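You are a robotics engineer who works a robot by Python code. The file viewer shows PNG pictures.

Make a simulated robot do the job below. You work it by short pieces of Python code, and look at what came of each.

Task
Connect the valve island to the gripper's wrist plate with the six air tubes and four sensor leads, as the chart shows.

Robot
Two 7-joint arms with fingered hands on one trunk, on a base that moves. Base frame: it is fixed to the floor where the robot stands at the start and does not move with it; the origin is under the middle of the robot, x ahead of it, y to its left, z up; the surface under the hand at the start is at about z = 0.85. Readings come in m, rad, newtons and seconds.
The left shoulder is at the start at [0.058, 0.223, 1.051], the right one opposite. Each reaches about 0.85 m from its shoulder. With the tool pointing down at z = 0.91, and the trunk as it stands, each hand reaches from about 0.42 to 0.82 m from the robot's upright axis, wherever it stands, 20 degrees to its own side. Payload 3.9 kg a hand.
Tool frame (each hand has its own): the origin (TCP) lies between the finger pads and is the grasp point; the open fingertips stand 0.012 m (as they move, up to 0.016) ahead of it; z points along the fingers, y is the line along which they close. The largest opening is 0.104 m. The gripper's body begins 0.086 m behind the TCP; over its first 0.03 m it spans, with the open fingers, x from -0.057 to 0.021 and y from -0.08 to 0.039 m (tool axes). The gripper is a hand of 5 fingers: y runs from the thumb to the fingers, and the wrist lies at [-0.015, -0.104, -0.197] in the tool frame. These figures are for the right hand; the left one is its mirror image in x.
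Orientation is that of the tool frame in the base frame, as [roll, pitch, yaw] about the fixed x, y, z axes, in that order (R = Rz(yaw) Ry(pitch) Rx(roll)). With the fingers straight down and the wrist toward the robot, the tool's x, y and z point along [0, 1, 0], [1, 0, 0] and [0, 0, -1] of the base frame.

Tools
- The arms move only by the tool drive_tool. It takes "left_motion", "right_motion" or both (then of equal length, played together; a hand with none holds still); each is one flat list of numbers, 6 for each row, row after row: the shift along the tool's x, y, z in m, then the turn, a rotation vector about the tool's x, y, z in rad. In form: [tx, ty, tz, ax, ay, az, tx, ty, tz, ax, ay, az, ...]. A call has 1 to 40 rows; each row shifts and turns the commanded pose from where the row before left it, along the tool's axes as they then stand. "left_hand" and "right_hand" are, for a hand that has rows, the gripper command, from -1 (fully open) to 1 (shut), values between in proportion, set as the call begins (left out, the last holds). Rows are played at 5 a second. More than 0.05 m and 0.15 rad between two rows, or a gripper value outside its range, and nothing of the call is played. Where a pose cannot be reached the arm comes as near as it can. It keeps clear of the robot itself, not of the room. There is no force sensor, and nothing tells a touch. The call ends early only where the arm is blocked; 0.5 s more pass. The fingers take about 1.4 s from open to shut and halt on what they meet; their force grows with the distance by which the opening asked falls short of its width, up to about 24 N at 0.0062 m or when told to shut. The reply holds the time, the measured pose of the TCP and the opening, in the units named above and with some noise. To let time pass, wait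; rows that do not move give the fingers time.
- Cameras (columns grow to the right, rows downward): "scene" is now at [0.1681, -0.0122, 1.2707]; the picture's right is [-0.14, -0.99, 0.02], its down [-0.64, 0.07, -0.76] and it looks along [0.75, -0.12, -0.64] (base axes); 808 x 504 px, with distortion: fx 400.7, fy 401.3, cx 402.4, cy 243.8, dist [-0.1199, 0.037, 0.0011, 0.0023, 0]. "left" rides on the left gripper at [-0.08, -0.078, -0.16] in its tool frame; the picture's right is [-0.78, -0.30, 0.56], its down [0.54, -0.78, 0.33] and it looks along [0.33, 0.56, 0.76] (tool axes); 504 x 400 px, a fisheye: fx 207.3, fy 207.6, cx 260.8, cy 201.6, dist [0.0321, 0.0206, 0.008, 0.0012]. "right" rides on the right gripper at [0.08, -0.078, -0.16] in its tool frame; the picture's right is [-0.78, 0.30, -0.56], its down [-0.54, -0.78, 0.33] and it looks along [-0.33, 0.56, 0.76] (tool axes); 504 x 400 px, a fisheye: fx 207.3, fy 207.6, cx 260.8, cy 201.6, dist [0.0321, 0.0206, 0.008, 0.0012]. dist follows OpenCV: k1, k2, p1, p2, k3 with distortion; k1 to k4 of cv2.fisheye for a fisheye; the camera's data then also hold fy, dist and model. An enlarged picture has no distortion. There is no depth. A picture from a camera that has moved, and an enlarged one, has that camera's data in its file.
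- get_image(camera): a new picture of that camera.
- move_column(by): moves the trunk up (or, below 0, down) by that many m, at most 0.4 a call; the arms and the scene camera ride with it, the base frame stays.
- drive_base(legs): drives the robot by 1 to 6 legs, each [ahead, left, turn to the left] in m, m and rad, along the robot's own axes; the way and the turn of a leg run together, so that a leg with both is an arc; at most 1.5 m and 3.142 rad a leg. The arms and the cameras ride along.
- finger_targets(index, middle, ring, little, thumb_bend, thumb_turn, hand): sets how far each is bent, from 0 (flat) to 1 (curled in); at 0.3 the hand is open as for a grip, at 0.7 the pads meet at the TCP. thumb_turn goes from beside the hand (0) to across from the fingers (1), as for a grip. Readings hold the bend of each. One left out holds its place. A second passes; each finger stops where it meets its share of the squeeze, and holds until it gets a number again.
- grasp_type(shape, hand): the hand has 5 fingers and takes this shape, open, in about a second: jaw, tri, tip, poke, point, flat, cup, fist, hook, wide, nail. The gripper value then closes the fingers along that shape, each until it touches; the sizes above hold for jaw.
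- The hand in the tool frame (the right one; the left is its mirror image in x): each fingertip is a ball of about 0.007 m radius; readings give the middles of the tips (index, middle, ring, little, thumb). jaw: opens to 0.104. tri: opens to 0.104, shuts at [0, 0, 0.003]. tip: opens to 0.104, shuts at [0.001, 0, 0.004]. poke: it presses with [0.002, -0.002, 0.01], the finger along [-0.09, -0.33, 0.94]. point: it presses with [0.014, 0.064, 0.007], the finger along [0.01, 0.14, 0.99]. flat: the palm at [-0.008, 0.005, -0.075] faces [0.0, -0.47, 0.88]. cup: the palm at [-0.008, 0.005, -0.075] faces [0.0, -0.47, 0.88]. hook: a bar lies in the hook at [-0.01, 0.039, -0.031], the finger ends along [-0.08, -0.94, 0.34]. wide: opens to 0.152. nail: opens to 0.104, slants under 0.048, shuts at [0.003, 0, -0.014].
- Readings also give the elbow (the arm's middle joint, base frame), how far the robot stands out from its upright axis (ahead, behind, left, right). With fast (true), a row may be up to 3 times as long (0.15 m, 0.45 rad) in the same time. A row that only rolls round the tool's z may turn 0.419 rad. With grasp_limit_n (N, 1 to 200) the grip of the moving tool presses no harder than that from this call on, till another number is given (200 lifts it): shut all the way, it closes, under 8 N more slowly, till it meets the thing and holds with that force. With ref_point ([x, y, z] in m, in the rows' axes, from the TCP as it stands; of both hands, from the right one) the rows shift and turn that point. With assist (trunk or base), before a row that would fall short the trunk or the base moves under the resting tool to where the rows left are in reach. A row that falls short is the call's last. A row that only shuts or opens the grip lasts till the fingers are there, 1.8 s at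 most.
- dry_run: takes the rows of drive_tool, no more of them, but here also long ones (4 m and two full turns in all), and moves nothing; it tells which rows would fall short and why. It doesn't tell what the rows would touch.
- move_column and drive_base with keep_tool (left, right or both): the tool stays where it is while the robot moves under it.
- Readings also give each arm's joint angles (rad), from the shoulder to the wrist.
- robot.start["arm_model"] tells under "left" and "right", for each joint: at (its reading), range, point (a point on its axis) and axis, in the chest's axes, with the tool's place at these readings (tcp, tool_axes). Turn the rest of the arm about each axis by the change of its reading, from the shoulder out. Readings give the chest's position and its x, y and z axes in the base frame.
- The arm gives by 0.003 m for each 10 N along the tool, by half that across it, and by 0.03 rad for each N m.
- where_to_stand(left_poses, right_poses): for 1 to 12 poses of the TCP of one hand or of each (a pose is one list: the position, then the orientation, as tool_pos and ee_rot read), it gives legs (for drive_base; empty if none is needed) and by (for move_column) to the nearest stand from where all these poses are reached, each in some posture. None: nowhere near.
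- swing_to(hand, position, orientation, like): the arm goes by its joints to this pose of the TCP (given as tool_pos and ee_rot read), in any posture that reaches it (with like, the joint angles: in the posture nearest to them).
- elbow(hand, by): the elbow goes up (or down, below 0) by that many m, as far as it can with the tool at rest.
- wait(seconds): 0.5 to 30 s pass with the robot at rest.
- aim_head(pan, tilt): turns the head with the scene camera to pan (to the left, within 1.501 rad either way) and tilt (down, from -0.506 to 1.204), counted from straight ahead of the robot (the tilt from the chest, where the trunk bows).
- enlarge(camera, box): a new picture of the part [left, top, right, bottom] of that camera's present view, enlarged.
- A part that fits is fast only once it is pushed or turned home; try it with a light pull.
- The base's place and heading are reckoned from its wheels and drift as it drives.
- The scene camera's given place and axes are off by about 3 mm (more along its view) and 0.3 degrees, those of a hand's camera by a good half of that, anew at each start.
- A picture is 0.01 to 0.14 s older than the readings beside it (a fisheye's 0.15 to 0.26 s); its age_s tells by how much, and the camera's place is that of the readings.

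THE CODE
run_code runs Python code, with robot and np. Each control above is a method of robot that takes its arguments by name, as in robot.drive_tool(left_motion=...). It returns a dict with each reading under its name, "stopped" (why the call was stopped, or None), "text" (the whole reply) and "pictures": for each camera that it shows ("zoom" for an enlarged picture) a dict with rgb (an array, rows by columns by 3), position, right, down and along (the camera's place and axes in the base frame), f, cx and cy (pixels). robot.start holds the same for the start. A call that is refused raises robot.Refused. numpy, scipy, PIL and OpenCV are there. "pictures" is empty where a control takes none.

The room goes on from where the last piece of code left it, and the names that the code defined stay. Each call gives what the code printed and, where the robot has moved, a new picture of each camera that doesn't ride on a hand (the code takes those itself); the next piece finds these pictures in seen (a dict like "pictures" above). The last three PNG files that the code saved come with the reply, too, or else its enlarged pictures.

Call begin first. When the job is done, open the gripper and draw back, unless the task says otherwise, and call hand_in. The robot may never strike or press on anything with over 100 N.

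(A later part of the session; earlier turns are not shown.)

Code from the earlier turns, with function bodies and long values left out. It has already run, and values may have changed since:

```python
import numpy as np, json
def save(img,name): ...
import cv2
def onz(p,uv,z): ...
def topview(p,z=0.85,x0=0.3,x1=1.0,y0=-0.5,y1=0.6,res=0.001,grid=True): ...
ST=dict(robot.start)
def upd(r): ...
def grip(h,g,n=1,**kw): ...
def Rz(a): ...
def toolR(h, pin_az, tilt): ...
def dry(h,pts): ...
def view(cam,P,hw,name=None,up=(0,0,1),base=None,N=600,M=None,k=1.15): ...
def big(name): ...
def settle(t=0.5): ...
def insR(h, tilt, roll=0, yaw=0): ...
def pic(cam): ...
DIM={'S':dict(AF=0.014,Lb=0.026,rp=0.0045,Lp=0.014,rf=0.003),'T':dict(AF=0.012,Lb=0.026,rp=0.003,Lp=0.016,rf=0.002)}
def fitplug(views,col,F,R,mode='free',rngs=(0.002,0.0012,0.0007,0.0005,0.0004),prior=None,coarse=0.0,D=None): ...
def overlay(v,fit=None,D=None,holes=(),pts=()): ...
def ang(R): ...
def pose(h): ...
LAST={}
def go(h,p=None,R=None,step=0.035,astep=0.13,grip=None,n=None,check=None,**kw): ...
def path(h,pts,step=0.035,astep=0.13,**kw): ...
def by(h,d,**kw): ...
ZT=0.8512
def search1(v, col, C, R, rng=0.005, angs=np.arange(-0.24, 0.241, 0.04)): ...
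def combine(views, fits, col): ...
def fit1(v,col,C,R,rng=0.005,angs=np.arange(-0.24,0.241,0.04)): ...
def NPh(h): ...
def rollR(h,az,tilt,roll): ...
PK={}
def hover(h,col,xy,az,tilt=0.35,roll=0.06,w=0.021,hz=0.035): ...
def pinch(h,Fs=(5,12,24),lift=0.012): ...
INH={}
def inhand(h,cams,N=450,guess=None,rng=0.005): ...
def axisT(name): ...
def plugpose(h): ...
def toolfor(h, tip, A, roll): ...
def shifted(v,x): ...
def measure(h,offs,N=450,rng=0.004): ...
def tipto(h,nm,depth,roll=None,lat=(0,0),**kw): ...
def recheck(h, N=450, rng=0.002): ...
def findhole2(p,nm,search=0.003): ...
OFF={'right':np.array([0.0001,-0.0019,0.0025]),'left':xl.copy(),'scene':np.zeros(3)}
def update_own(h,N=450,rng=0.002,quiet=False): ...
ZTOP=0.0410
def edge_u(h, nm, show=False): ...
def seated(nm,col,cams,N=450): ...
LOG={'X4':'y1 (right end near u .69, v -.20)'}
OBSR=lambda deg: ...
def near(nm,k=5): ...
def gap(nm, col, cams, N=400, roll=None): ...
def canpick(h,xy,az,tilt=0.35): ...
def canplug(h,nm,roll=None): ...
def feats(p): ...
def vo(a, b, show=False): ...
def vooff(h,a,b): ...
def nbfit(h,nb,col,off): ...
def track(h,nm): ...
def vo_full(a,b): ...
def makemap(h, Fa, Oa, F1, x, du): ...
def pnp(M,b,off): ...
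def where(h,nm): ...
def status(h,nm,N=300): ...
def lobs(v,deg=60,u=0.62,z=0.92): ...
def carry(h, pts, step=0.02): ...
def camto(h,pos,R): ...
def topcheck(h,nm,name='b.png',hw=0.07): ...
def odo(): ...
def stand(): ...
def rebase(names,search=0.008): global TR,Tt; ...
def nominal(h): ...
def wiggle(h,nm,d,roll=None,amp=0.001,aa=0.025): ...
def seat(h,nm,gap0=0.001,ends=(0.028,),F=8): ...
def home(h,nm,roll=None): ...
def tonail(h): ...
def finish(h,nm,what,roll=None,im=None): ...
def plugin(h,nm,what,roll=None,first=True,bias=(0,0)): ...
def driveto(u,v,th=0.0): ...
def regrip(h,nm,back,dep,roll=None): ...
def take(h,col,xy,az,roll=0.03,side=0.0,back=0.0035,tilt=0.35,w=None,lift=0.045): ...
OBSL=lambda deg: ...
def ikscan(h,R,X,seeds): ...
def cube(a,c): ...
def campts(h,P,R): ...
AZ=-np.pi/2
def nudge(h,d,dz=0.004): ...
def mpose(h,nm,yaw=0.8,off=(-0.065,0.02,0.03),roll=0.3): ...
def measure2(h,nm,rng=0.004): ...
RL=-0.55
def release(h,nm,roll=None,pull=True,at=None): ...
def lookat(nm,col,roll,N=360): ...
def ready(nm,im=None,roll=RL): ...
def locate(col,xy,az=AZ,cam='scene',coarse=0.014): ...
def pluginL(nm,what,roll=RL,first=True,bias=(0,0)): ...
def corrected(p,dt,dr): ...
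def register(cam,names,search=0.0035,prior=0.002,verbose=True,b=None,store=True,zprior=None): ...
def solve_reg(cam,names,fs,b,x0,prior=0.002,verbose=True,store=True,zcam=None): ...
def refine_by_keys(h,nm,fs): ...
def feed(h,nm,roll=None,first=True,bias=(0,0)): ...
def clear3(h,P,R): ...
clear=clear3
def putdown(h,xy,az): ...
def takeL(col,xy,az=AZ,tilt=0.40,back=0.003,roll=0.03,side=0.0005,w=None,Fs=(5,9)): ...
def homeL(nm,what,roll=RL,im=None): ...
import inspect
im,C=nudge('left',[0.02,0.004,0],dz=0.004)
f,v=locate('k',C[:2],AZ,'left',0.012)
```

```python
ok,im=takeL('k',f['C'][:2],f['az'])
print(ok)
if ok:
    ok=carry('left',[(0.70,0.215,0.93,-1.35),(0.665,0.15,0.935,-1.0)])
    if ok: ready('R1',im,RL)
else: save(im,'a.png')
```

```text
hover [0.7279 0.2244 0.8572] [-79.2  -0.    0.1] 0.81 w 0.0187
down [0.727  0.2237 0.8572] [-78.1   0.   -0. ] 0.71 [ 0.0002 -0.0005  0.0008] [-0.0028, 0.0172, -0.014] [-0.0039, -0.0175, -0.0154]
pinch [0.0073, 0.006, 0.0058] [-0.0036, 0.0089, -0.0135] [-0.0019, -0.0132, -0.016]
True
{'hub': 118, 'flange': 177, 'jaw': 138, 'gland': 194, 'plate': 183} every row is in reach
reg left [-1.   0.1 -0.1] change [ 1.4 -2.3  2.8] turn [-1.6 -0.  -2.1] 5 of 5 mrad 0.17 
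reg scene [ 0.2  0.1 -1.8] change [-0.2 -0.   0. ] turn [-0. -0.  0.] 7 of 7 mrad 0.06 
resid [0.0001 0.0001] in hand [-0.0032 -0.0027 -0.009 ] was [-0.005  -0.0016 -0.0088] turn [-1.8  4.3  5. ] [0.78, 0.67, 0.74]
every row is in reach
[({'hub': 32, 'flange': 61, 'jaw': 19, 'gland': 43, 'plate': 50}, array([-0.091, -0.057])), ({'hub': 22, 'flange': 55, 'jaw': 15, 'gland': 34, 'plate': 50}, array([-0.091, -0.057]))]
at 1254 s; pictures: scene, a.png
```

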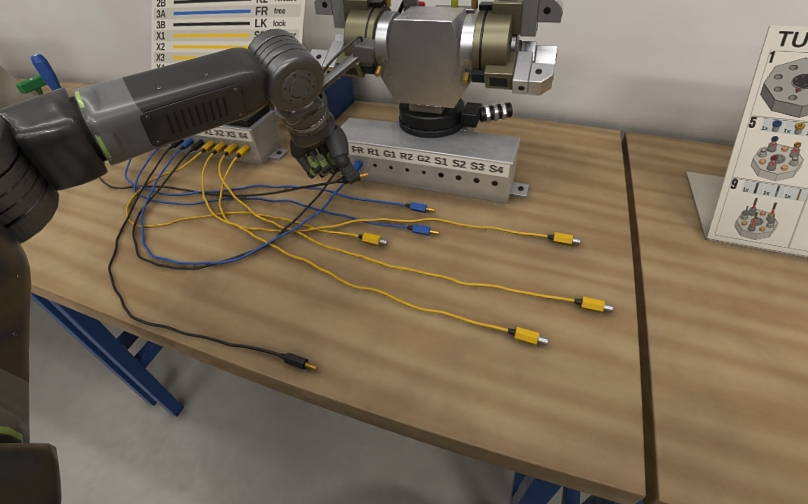

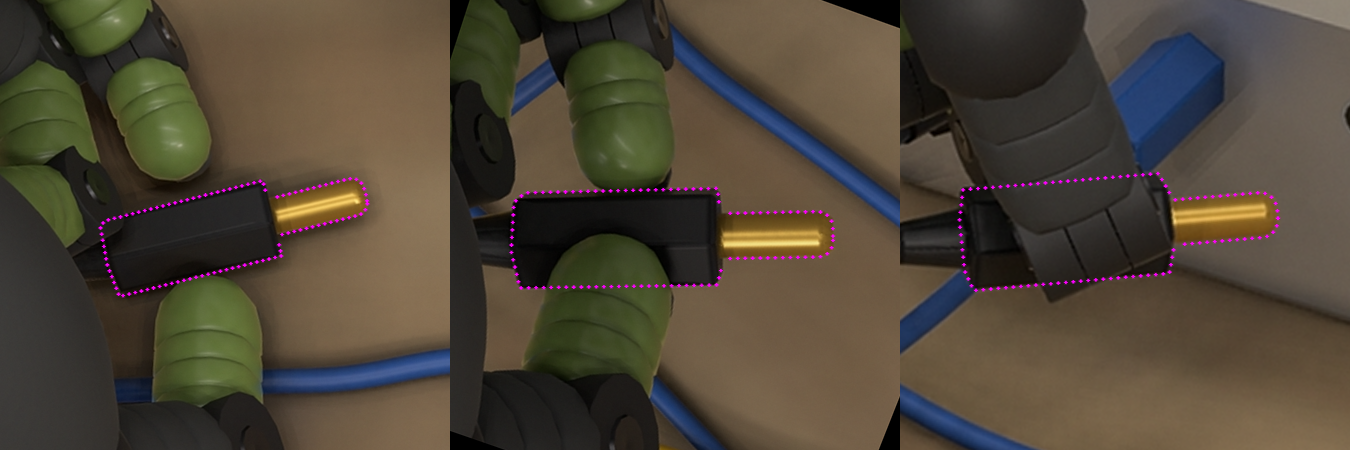

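```python
print(pluginL('R1','k1',RL))
```

```text
reg left [-3.5  0.1 -1.7] change [-2.5 -0.  -1.7] turn [-1.1  0.  -5.8] 5 of 5 mrad 0.18 
recheck tip mm [0.2 1.1 1.5] axis deg [-0.3  2.3  3.3] 0.81 w 0.006
reg left [-2.5  0.2 -1.2] change [1.  0.1 0.6] turn [ 2.1  0.  -5.5] 5 of 5 mrad 0.09 
recheck tip mm [-0. -0. -0.] axis deg [-0.   0.1  0.1] 0.86 w 0.006
recheck tip mm [-0.2 -0.1 -0.1] axis deg [-0.  -0.2 -0.3] 0.8 w 0.0061
vo [ 0.  -0.1  0.8  0.5  0.9 -5.8] 232 sd [0.24 0.13] edge 2.7 (0.03)
  tip [[-3.8, 0.2, 1.1], [-1.0, 0.1, 0.9], [-0.0, 0.2, -0.3]]
cmd 2.5 hand [3.6 0.2 0.7] n 125 rear moved [-0.   0.2  0.3] inl 0.66 -> depth 3.5 w 0.0061 chest z 1.0593
cmd 5.5 hand [ 6.1  0.6 -0.4] n 117 rear moved [-2.2 -0.4  0.2] inl 0.65 -> depth 3.9 w 0.0061 chest z 1.0574
cmd 8.5 hand [8.8 0.7 0.4] n 105 rear moved [-4.1 -0.4  1. ] inl 0.71 -> depth 4.7 w 0.0061 chest z 1.0574
!! off left [-0.006   0.0009  0.0001] [ 0.0003 -0.0005  0.004 ]
cmd 14.0 hand [11.8  1.2 -1.1] n 106 rear moved [-2.5 -0.1  0.8] inl 0.42 -> depth 9.3 w 0.005 chest z 1.0576
!! off left [-0.0077  0.0004 -0.0006] [-0.0005  0.0006 -0.0003]
cmd 18.0 hand [14.9  1.5 -1.2] n 115 rear moved [2.1 0.9 0.6] inl 0.27 -> depth 17.0 w 0.0049 chest z 1.0576
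cmd 20.0 hand [21.   1.4 -0.2] n 112 rear moved [0.2 1.6 2.3] inl 0.20 -> depth 21.3 w 0.0037 chest z 1.0573
cmd 21.5 hand [21.2 -0.6  0.2] n 98 rear moved [-1.2  1.3  2.4] inl 0.22 -> depth 20.1 w 0.0038 chest z 1.0573
True
at 1288 s; pictures: scene, a.png
```

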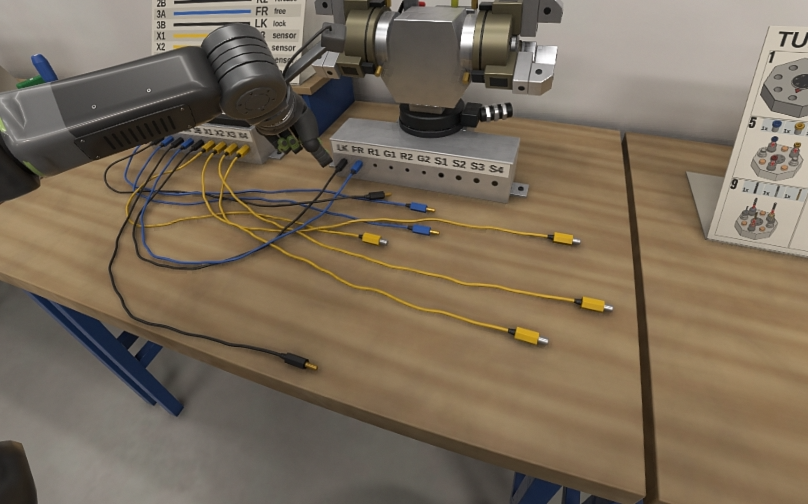

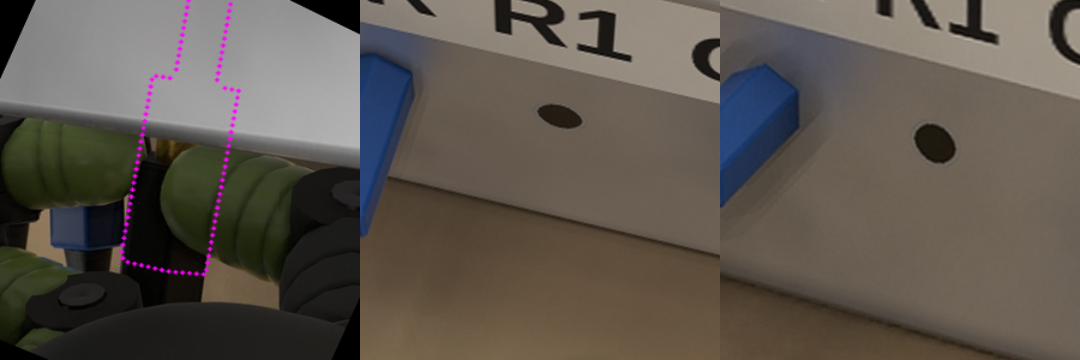

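```python
LOG.pop('R1',None)
p=pic('scene')
print(onz(p,(377,195),ZT+0.006))
save(topview(p,z=ZT+0.005,x0=0.58,x1=0.80,y0=-0.1,y1=0.3,res=0.0004),'b.png')
X=onz(p,(377,195),ZT+0.006)
f,v=locate('k',X[:2],AZ,'scene',0.014)
save(overlay(v,f),'a.png')
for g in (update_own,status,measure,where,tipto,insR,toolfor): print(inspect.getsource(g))
print(DIM, big('R1'))
```

```text
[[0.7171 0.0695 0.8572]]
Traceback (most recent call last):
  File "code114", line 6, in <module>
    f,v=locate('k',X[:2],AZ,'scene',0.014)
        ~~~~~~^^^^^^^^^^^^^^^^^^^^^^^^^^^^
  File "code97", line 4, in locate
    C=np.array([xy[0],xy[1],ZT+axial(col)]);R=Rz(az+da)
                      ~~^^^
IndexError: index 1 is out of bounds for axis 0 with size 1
at 1288 s; pictures: b.png
```

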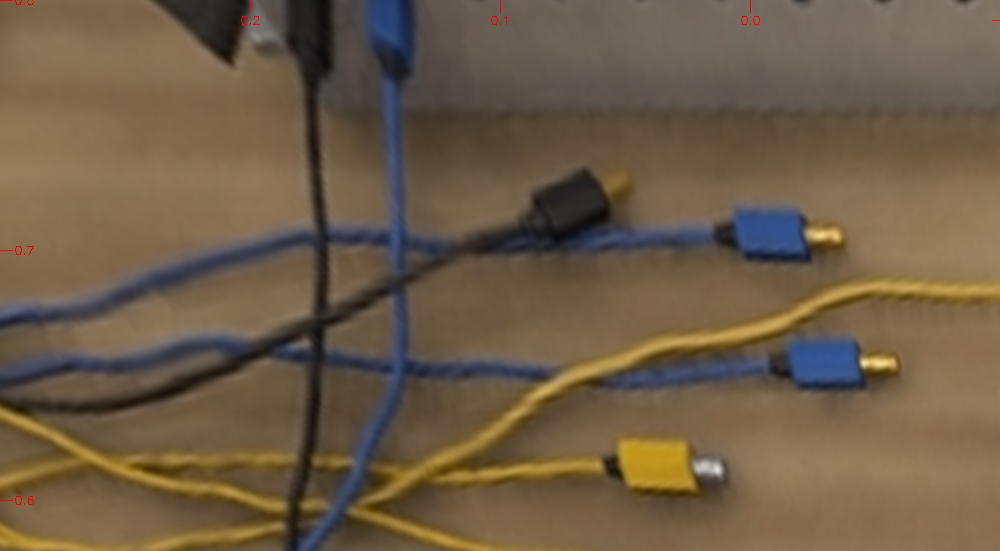

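```python
f,v=locate('k',(0.7171,0.0695),np.radians(-67),'scene',0.01)
f2,v2=locate('k',f['C'][:2],f['az'],'left',0.008)
save(np.hstack([overlay(v,f),overlay(v2,f2)]),'a.png')
print(DIM, big('R1'),ZTOP)
```

```text
located [0.7151 0.07   0.8572] -65.6 0.67
located [0.7122 0.068  0.8572] -48.9 0.75
{'S': {'AF': 0.014, 'Lb': 0.027, 'rp': 0.0045, 'Lp': 0.012, 'rf': 0.003}, 'T': {'AF': 0.012, 'Lb': 0.027, 'rp': 0.003, 'Lp': 0.015, 'rf': 0.002}} False 0.041
at 1288 s; pictures: a.png
```

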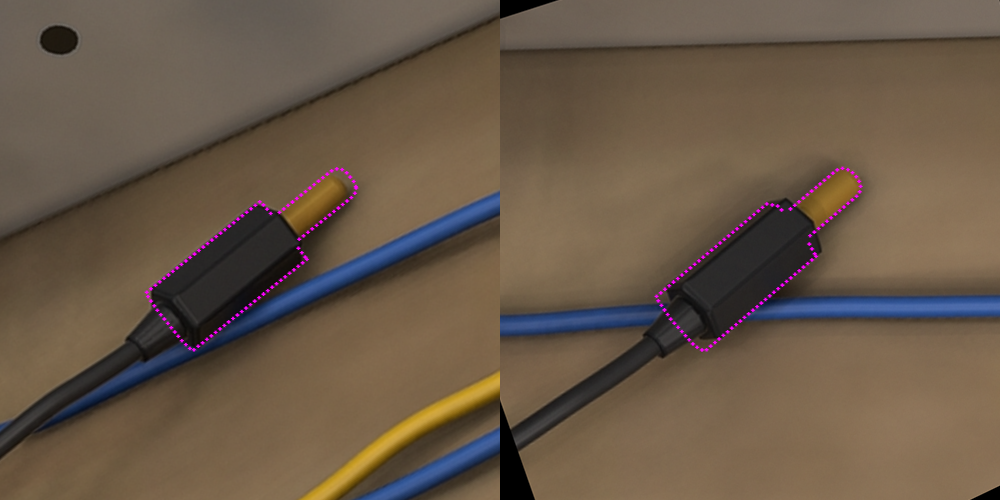

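```python
C=np.array([0.7135,0.069,ZT+0.008]);R0=Rz(np.radians(-56))
vs=[shifted(view(c,C+R0[:,0]*0.006,0.035,N=450,up=(1,0,0)),OFF[c]) for c in('left','scene')]
fs=[fit1(v,'k',C,R0,0.005) for v in vs];X,Ra,e=combine(vs,fs,'k');fk1=fitplug(vs,'k',X,Ra,rngs=(0.0007,0.0005,0.0004))
print(fk1['C'],ang(fk1['R']),fk1['inl'],e,OFF['left'],OFF['scene'])
im=np.hstack([overlay(v,fk1) for v in vs])
upd(robot.grasp_type(shape='tip',hand='left'))
grip('left',1-0.022/0.052,3)
R=rollR('left',np.radians(-56),0.0,0.0)
print(dry('left',[(np.array([0.68,0.05,0.95]),R)]).split('\n')[0])
go('left',[0.68,0.05,0.95],R);settle()
print(ST['left_fingertips'],ST['left_grip_width'])
save(im,'a.png')
save(np.hstack([view('scene',[0.68,0.05,0.98],0.09,N=600)['rgb'],cv2.resize(pic('left')['rgb'],(756,600))]),'b.png')
```

```text
[0.7113 0.0684 0.8585] [-44.9 -14.3   2. ] 0.7446808510638298 [np.float64(0.0002497070934047394), np.float64(0.00024373348176379717)] [-0.0015  0.0018 -0.0007] [ 0.0001  0.0001 -0.0017]
every row is in reach
[[-0.0003, 0.0182, 0.0053], [0.0078, -0.0037, -0.0469], [0.0255, -0.0077, -0.0551], [0.0365, -0.0078, -0.0612], [-0.0004, -0.0184, 0.0027]] 0.0228
at 1293 s; pictures: scene, a.png, b.png
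```

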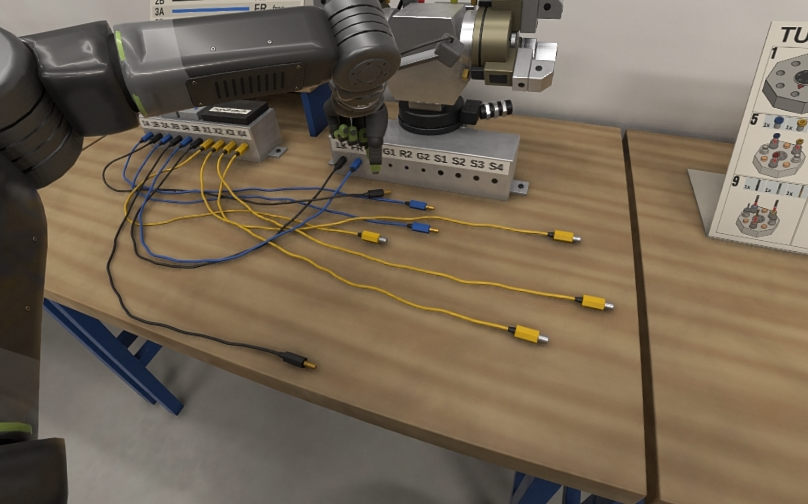

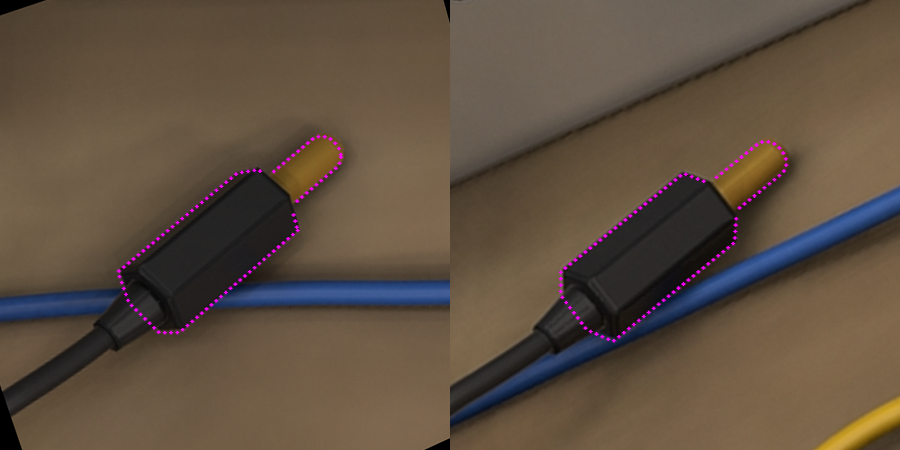

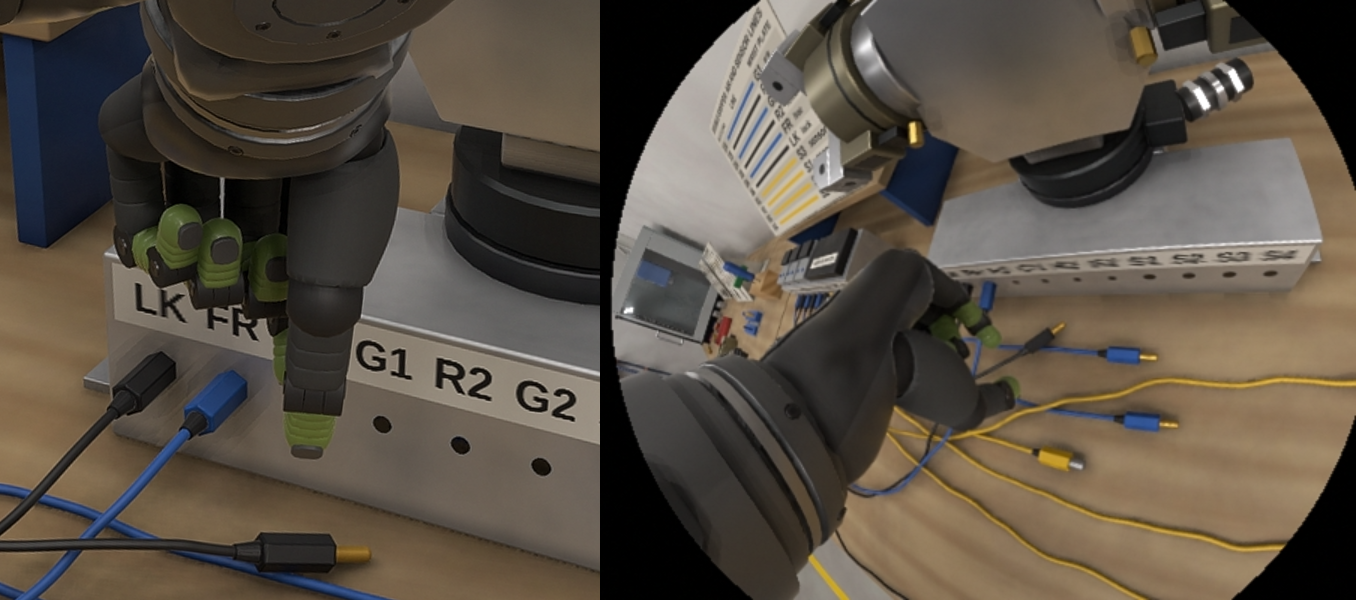

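```python
Ck=fk1['C']-OFF['left'];Rk=rollR('left',np.radians(-48),-0.18,-0.05)
def tipat(X,R,**kw): return go('left',np.array(X)-R@np.array([0,0,0.004]),R,**kw)
print(dry('left',[(Ck+[0,0,0.05],Rk),(Ck+[0,0,0.007],Rk)]).split('\n')[0],clear('left',Ck+[0,0,0.06],Rk)[0],clear('left',Ck+[0,0,0.008],Rk)[0])
tipat(Ck+[-0.01,-0.005,0.06],Rk,step=0.015);tipat(Ck+[0,0,0.022],Rk,step=0.008);settle()
print(LAST['left'][0])
save(np.hstack([view('scene',Ck+[0,0.015,0.025],0.06,N=600)['rgb'],view('left',Ck+[0.01,0.015,0.02],0.055,N=600,up=(1,0,0))['rgb']]),'a.png')
```

```text
every row is in reach {'hub': 78, 'flange': 133, 'jaw': 48, 'gland': 112, 'plate': 127} {'hub': 80, 'flange': 105, 'jaw': 58, 'gland': 87, 'plate': 77}
[-0.0002  0.0008 -0.0012]
at 1297 s; pictures: scene, a.png
```

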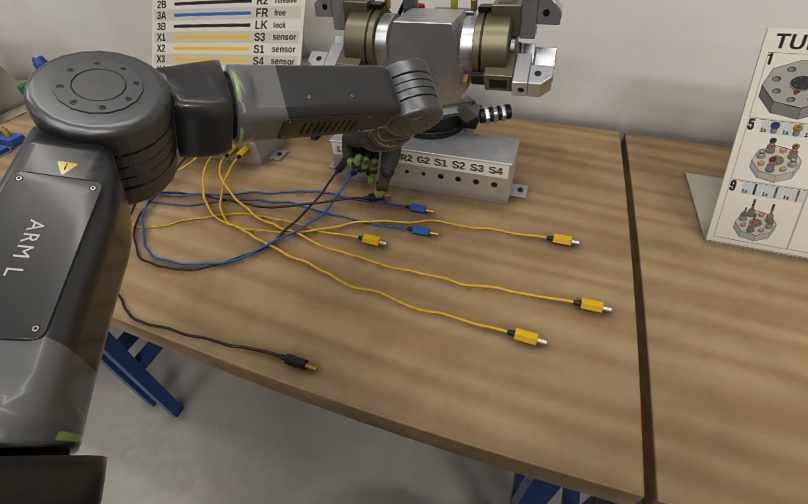

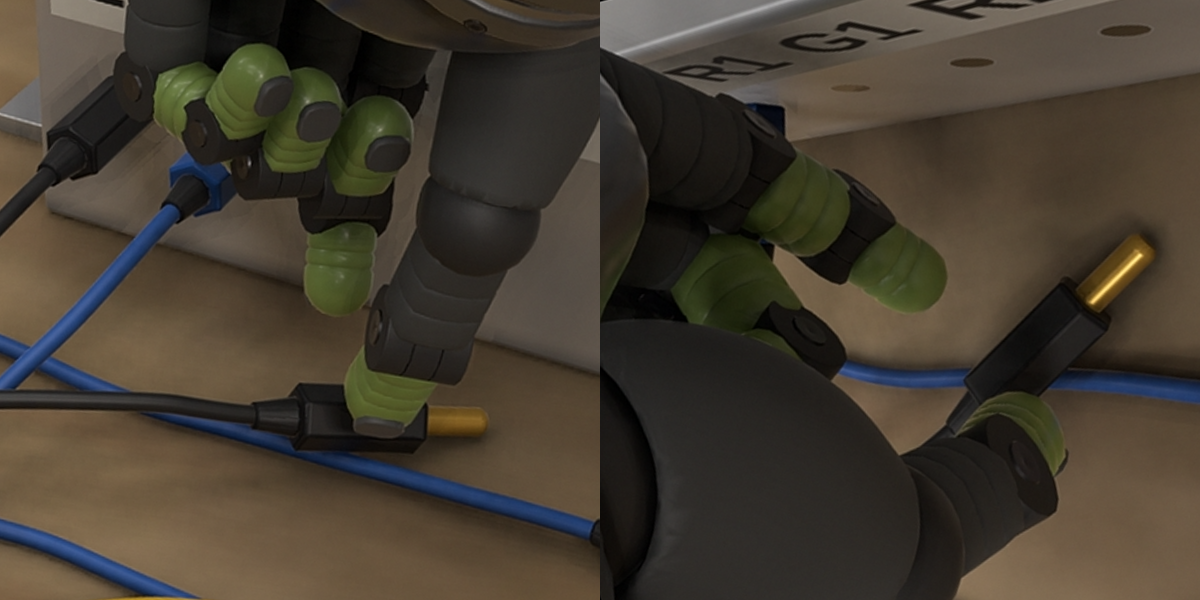

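```python
tipat(Ck+[0,0,0.010],Rk,step=0.004,free=False);settle();print(LAST['left'][0])
a=np.hstack([view('scene',Ck+[0,0.015,0.02],0.05,N=450)['rgb'],view('left',Ck+[0.01,0.015,0.015],0.045,N=450,up=(1,0,0))['rgb']])
tipat(Ck+[0,0,0.0035],Rk,step=0.003,free=False);settle();print(LAST['left'][0],ST['left_fingertips'])
b=np.hstack([view('scene',Ck+[0,0.015,0.02],0.05,N=450)['rgb'],view('left',Ck+[0.01,0.015,0.015],0.045,N=450,up=(1,0,0))['rgb']])
save(np.vstack([a,b]),'a.png')
```

```text
[0.0004 0.0009 0.0007]
[ 0.0019  0.0011 -0.0008] [[-0.0003, 0.0182, 0.0053], [0.0078, -0.0037, -0.0469], [0.0255, -0.0077, -0.0551], [0.0365, -0.0078, -0.0612], [-0.0004, -0.0184, 0.0027]]
at 1300 s; pictures: scene, a.png
```

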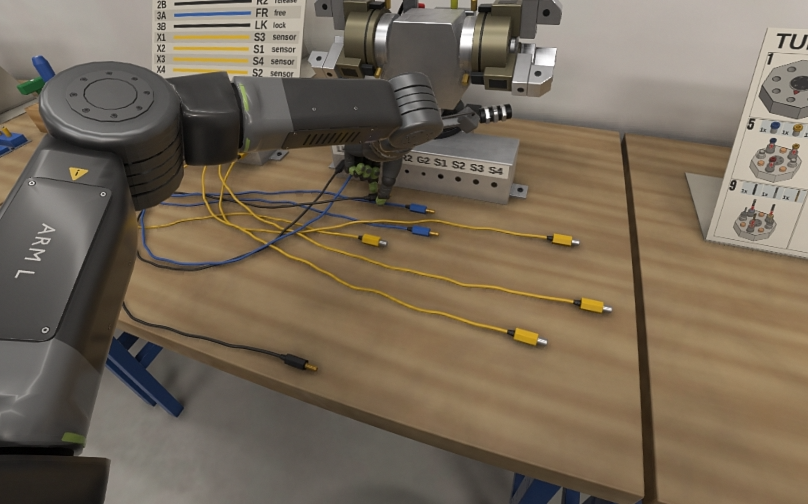

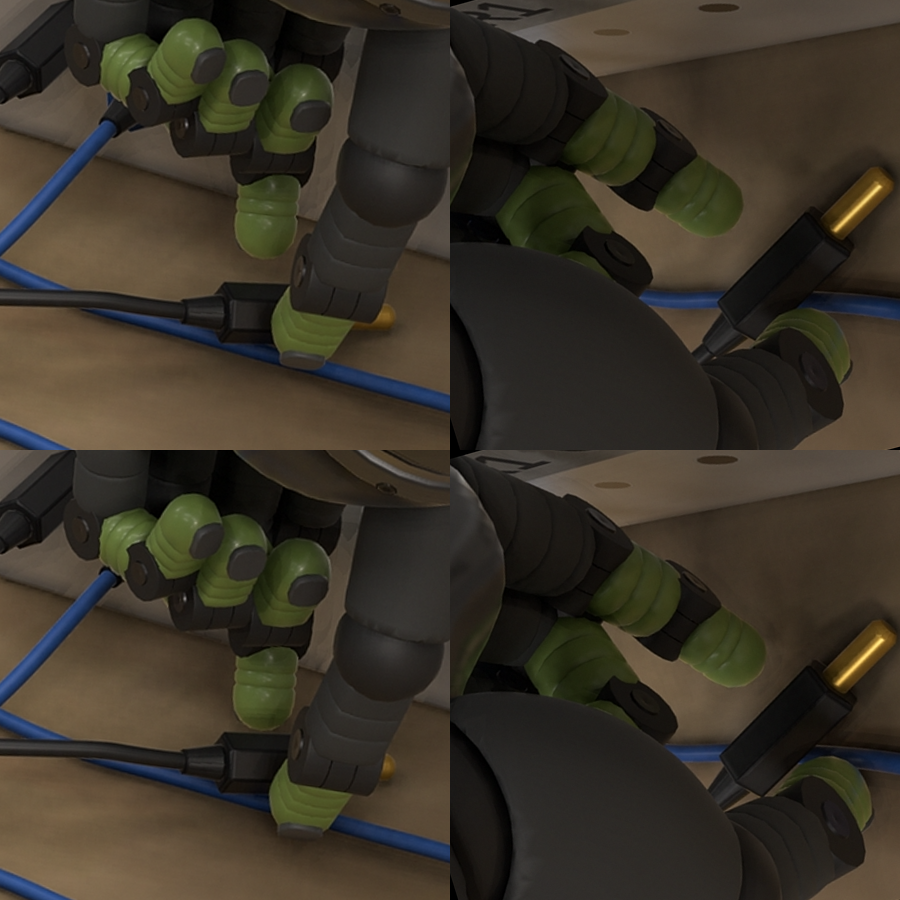

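```python
grip('left',1.0,1,grasp_limit_n=4,free=False);settle();print(ST['left_grip_width'],ST['left_fingertips'])
a=np.hstack([view('scene',Ck+[0,0.005,0.01],0.04,N=450)['rgb'],view('left',Ck+[0.0,0.005,0.01],0.035,N=450,up=(1,0,0))['rgb']])
by('left',[-0.003,-0.002,0.012],step=0.004,free=False);settle();print(ST['left_grip_width'])
b=np.hstack([view('scene',Ck+[0,0.005,0.01],0.04,N=450)['rgb'],view('left',Ck+[0.0,0.005,0.01],0.035,N=450,up=(1,0,0))['rgb']])
save(np.vstack([a,b]),'a.png')
```

```text
0.0066 [[-0.0007, 0.0095, 0.0036], [0.0073, -0.0029, -0.0544], [0.0245, -0.0057, -0.0618], [0.0355, -0.007, -0.0675], [-0.001, -0.0114, 0.0026]]
0.0065
at 1304 s; pictures: scene, a.png
```

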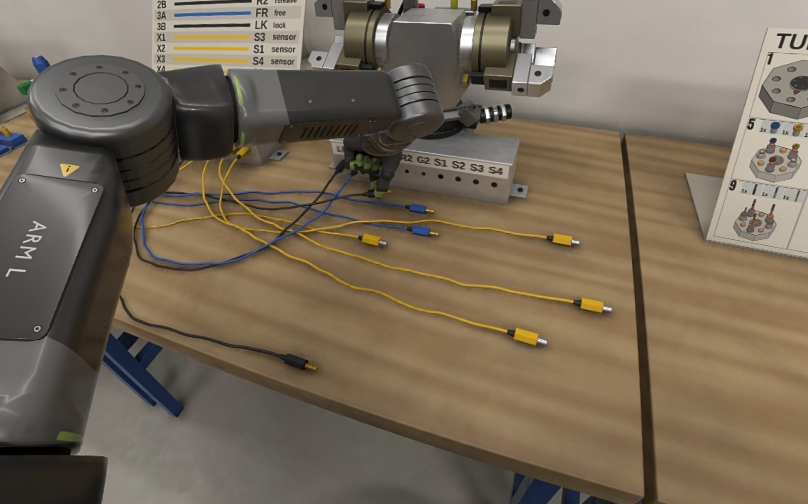

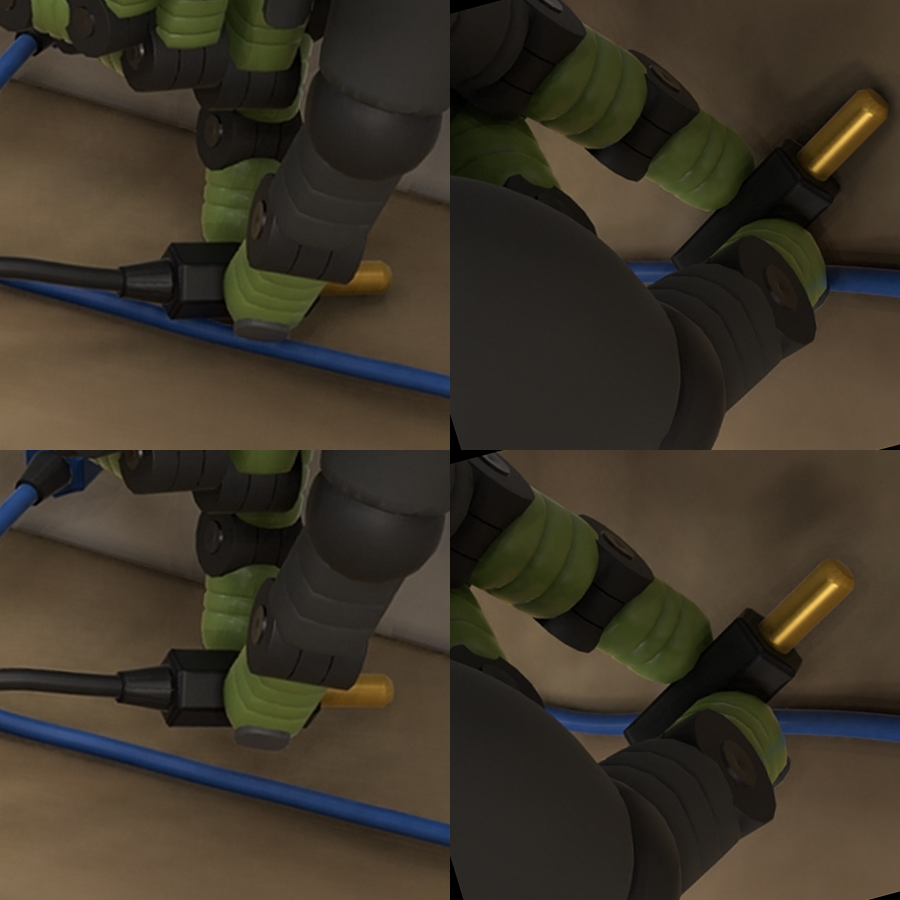

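```python
P,R=pose('left');PK['left']['col']='k'
INH['left']=(R.T@(Ck+[-0.003,-0.002,0.012]-P),R.T@fk1['R'])
by('left',[-0.03,-0.015,0.03],step=0.01);settle()
m=measure('left',{'left':OFF['left'],'scene':OFF['scene']},rng=0.005)
print(INH['left'],ST['left_grip_width'])
save(m,'a.png')
print(canpick('left',(0.46,0.05),AZ,0.4))
d=np.array([0,-1,0.]);Pp,Rp=toolfor('left',np.array([0.46,0.05,ZT+0.006])+d*0.0285,Rz(AZ),0);print(Pp,Rp,dry('left',[(Pp+[0,0,0.06],Rp),(Pp,Rp)]).split('\n')[0])
```

```text
resid [0.0003 0.0003] in hand [-0.0013 -0.0014  0.0093] was [-0.0006 -0.0002  0.0074] turn [-2.1 26.8 -2.9] [0.74, 0.6, 0.62]
(array([-0.0013, -0.0014,  0.0093]), array([[-0.9967, -0.0485,  0.0656],
       [-0.0459,  0.9981,  0.04  ],
       [-0.0674,  0.0368, -0.997 ]])) 0.0065
every row is in reach
[0.4613 0.0508 0.8666] [[-0.046   0.9989 -0.    ]
 [ 0.9967  0.0459  0.0674]
 [ 0.0673  0.0031 -0.9977]] every row is in reach
at 1306 s; pictures: scene, a.png
```

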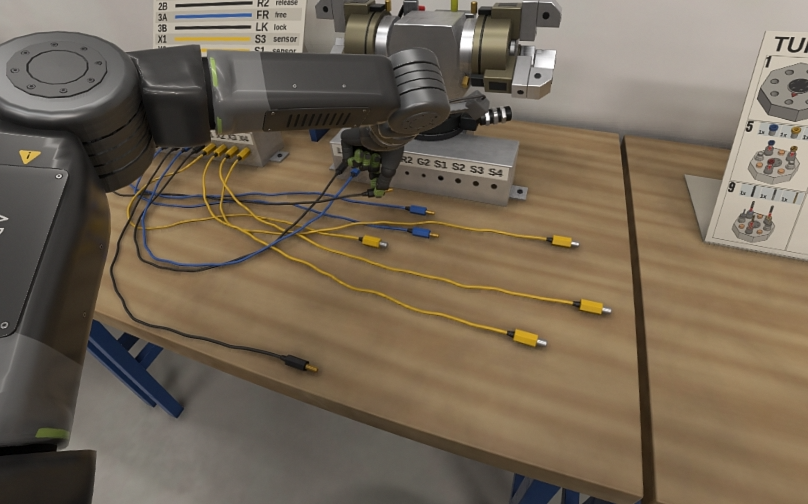

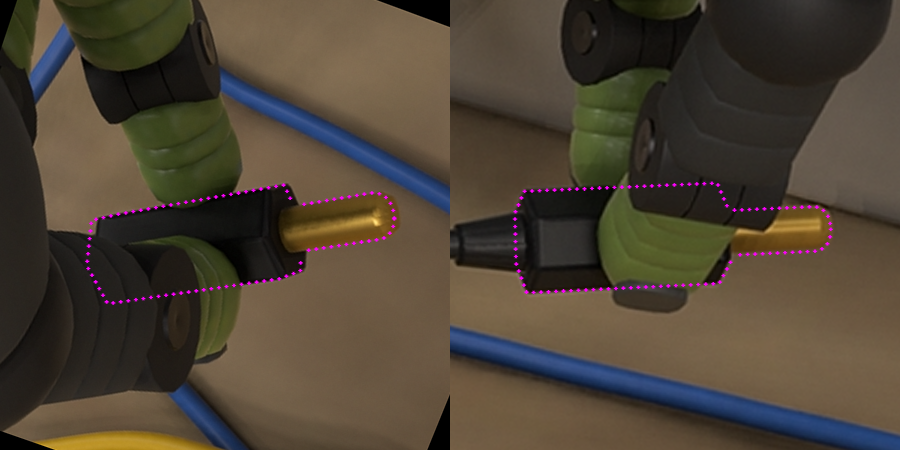

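```python
P,R=pose('left')
path('left',[(np.array([0.62,0.055,0.925]),Rz(-0.3)@R)],step=0.015,astep=0.08)
putdown('left',(0.46,0.05),AZ)
tonail('left');settle()
f,v=locate('k',(0.46,0.05),AZ,'left',0.012)
save(overlay(v,f),'a.png')
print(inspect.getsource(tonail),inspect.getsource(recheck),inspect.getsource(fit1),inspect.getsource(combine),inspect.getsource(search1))
```

```text
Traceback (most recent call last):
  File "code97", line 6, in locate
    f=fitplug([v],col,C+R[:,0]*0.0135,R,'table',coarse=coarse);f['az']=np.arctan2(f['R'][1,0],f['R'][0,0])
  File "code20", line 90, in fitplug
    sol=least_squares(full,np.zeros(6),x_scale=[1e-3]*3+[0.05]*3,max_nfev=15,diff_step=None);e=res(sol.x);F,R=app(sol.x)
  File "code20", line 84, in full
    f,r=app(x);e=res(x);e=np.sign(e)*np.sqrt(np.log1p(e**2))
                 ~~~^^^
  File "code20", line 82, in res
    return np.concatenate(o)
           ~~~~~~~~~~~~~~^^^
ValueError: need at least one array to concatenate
at 1319 s; pictures: scene, 3581_zoom.png
```

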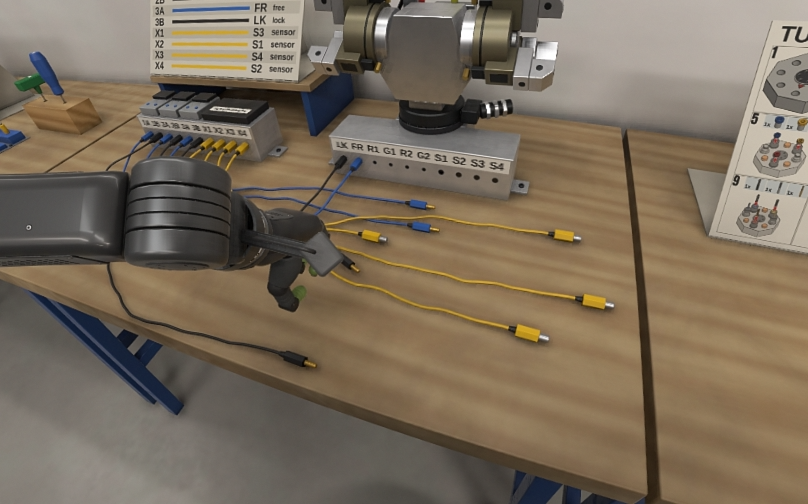

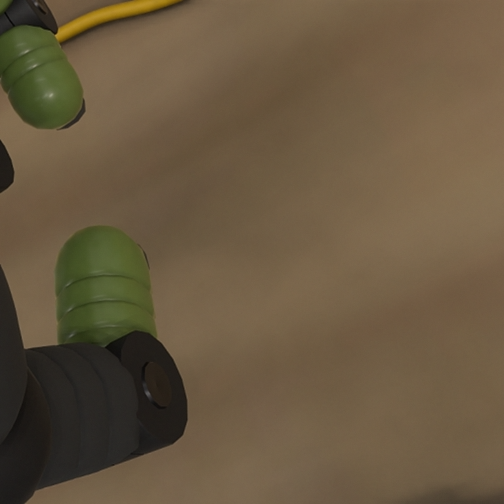

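```python
P,R=pose('left')
go('left',[0.50,0.05,0.96],R);settle()
pl=pic('left')
go('left',[0.42,0.42,1.08],toolR('left',-1.3,0.35));settle()
p=pic('scene')
save(topview(p,z=ZT+0.004,x0=0.35,x1=0.80,y0=-0.1,y1=0.8,res=0.0007),'b.png')
save(cv2.resize(pic('left')['rgb'],None,fx=2,fy=2),'a.png')
```

```text
at 1324 s; pictures: scene, b.png, a.png
```

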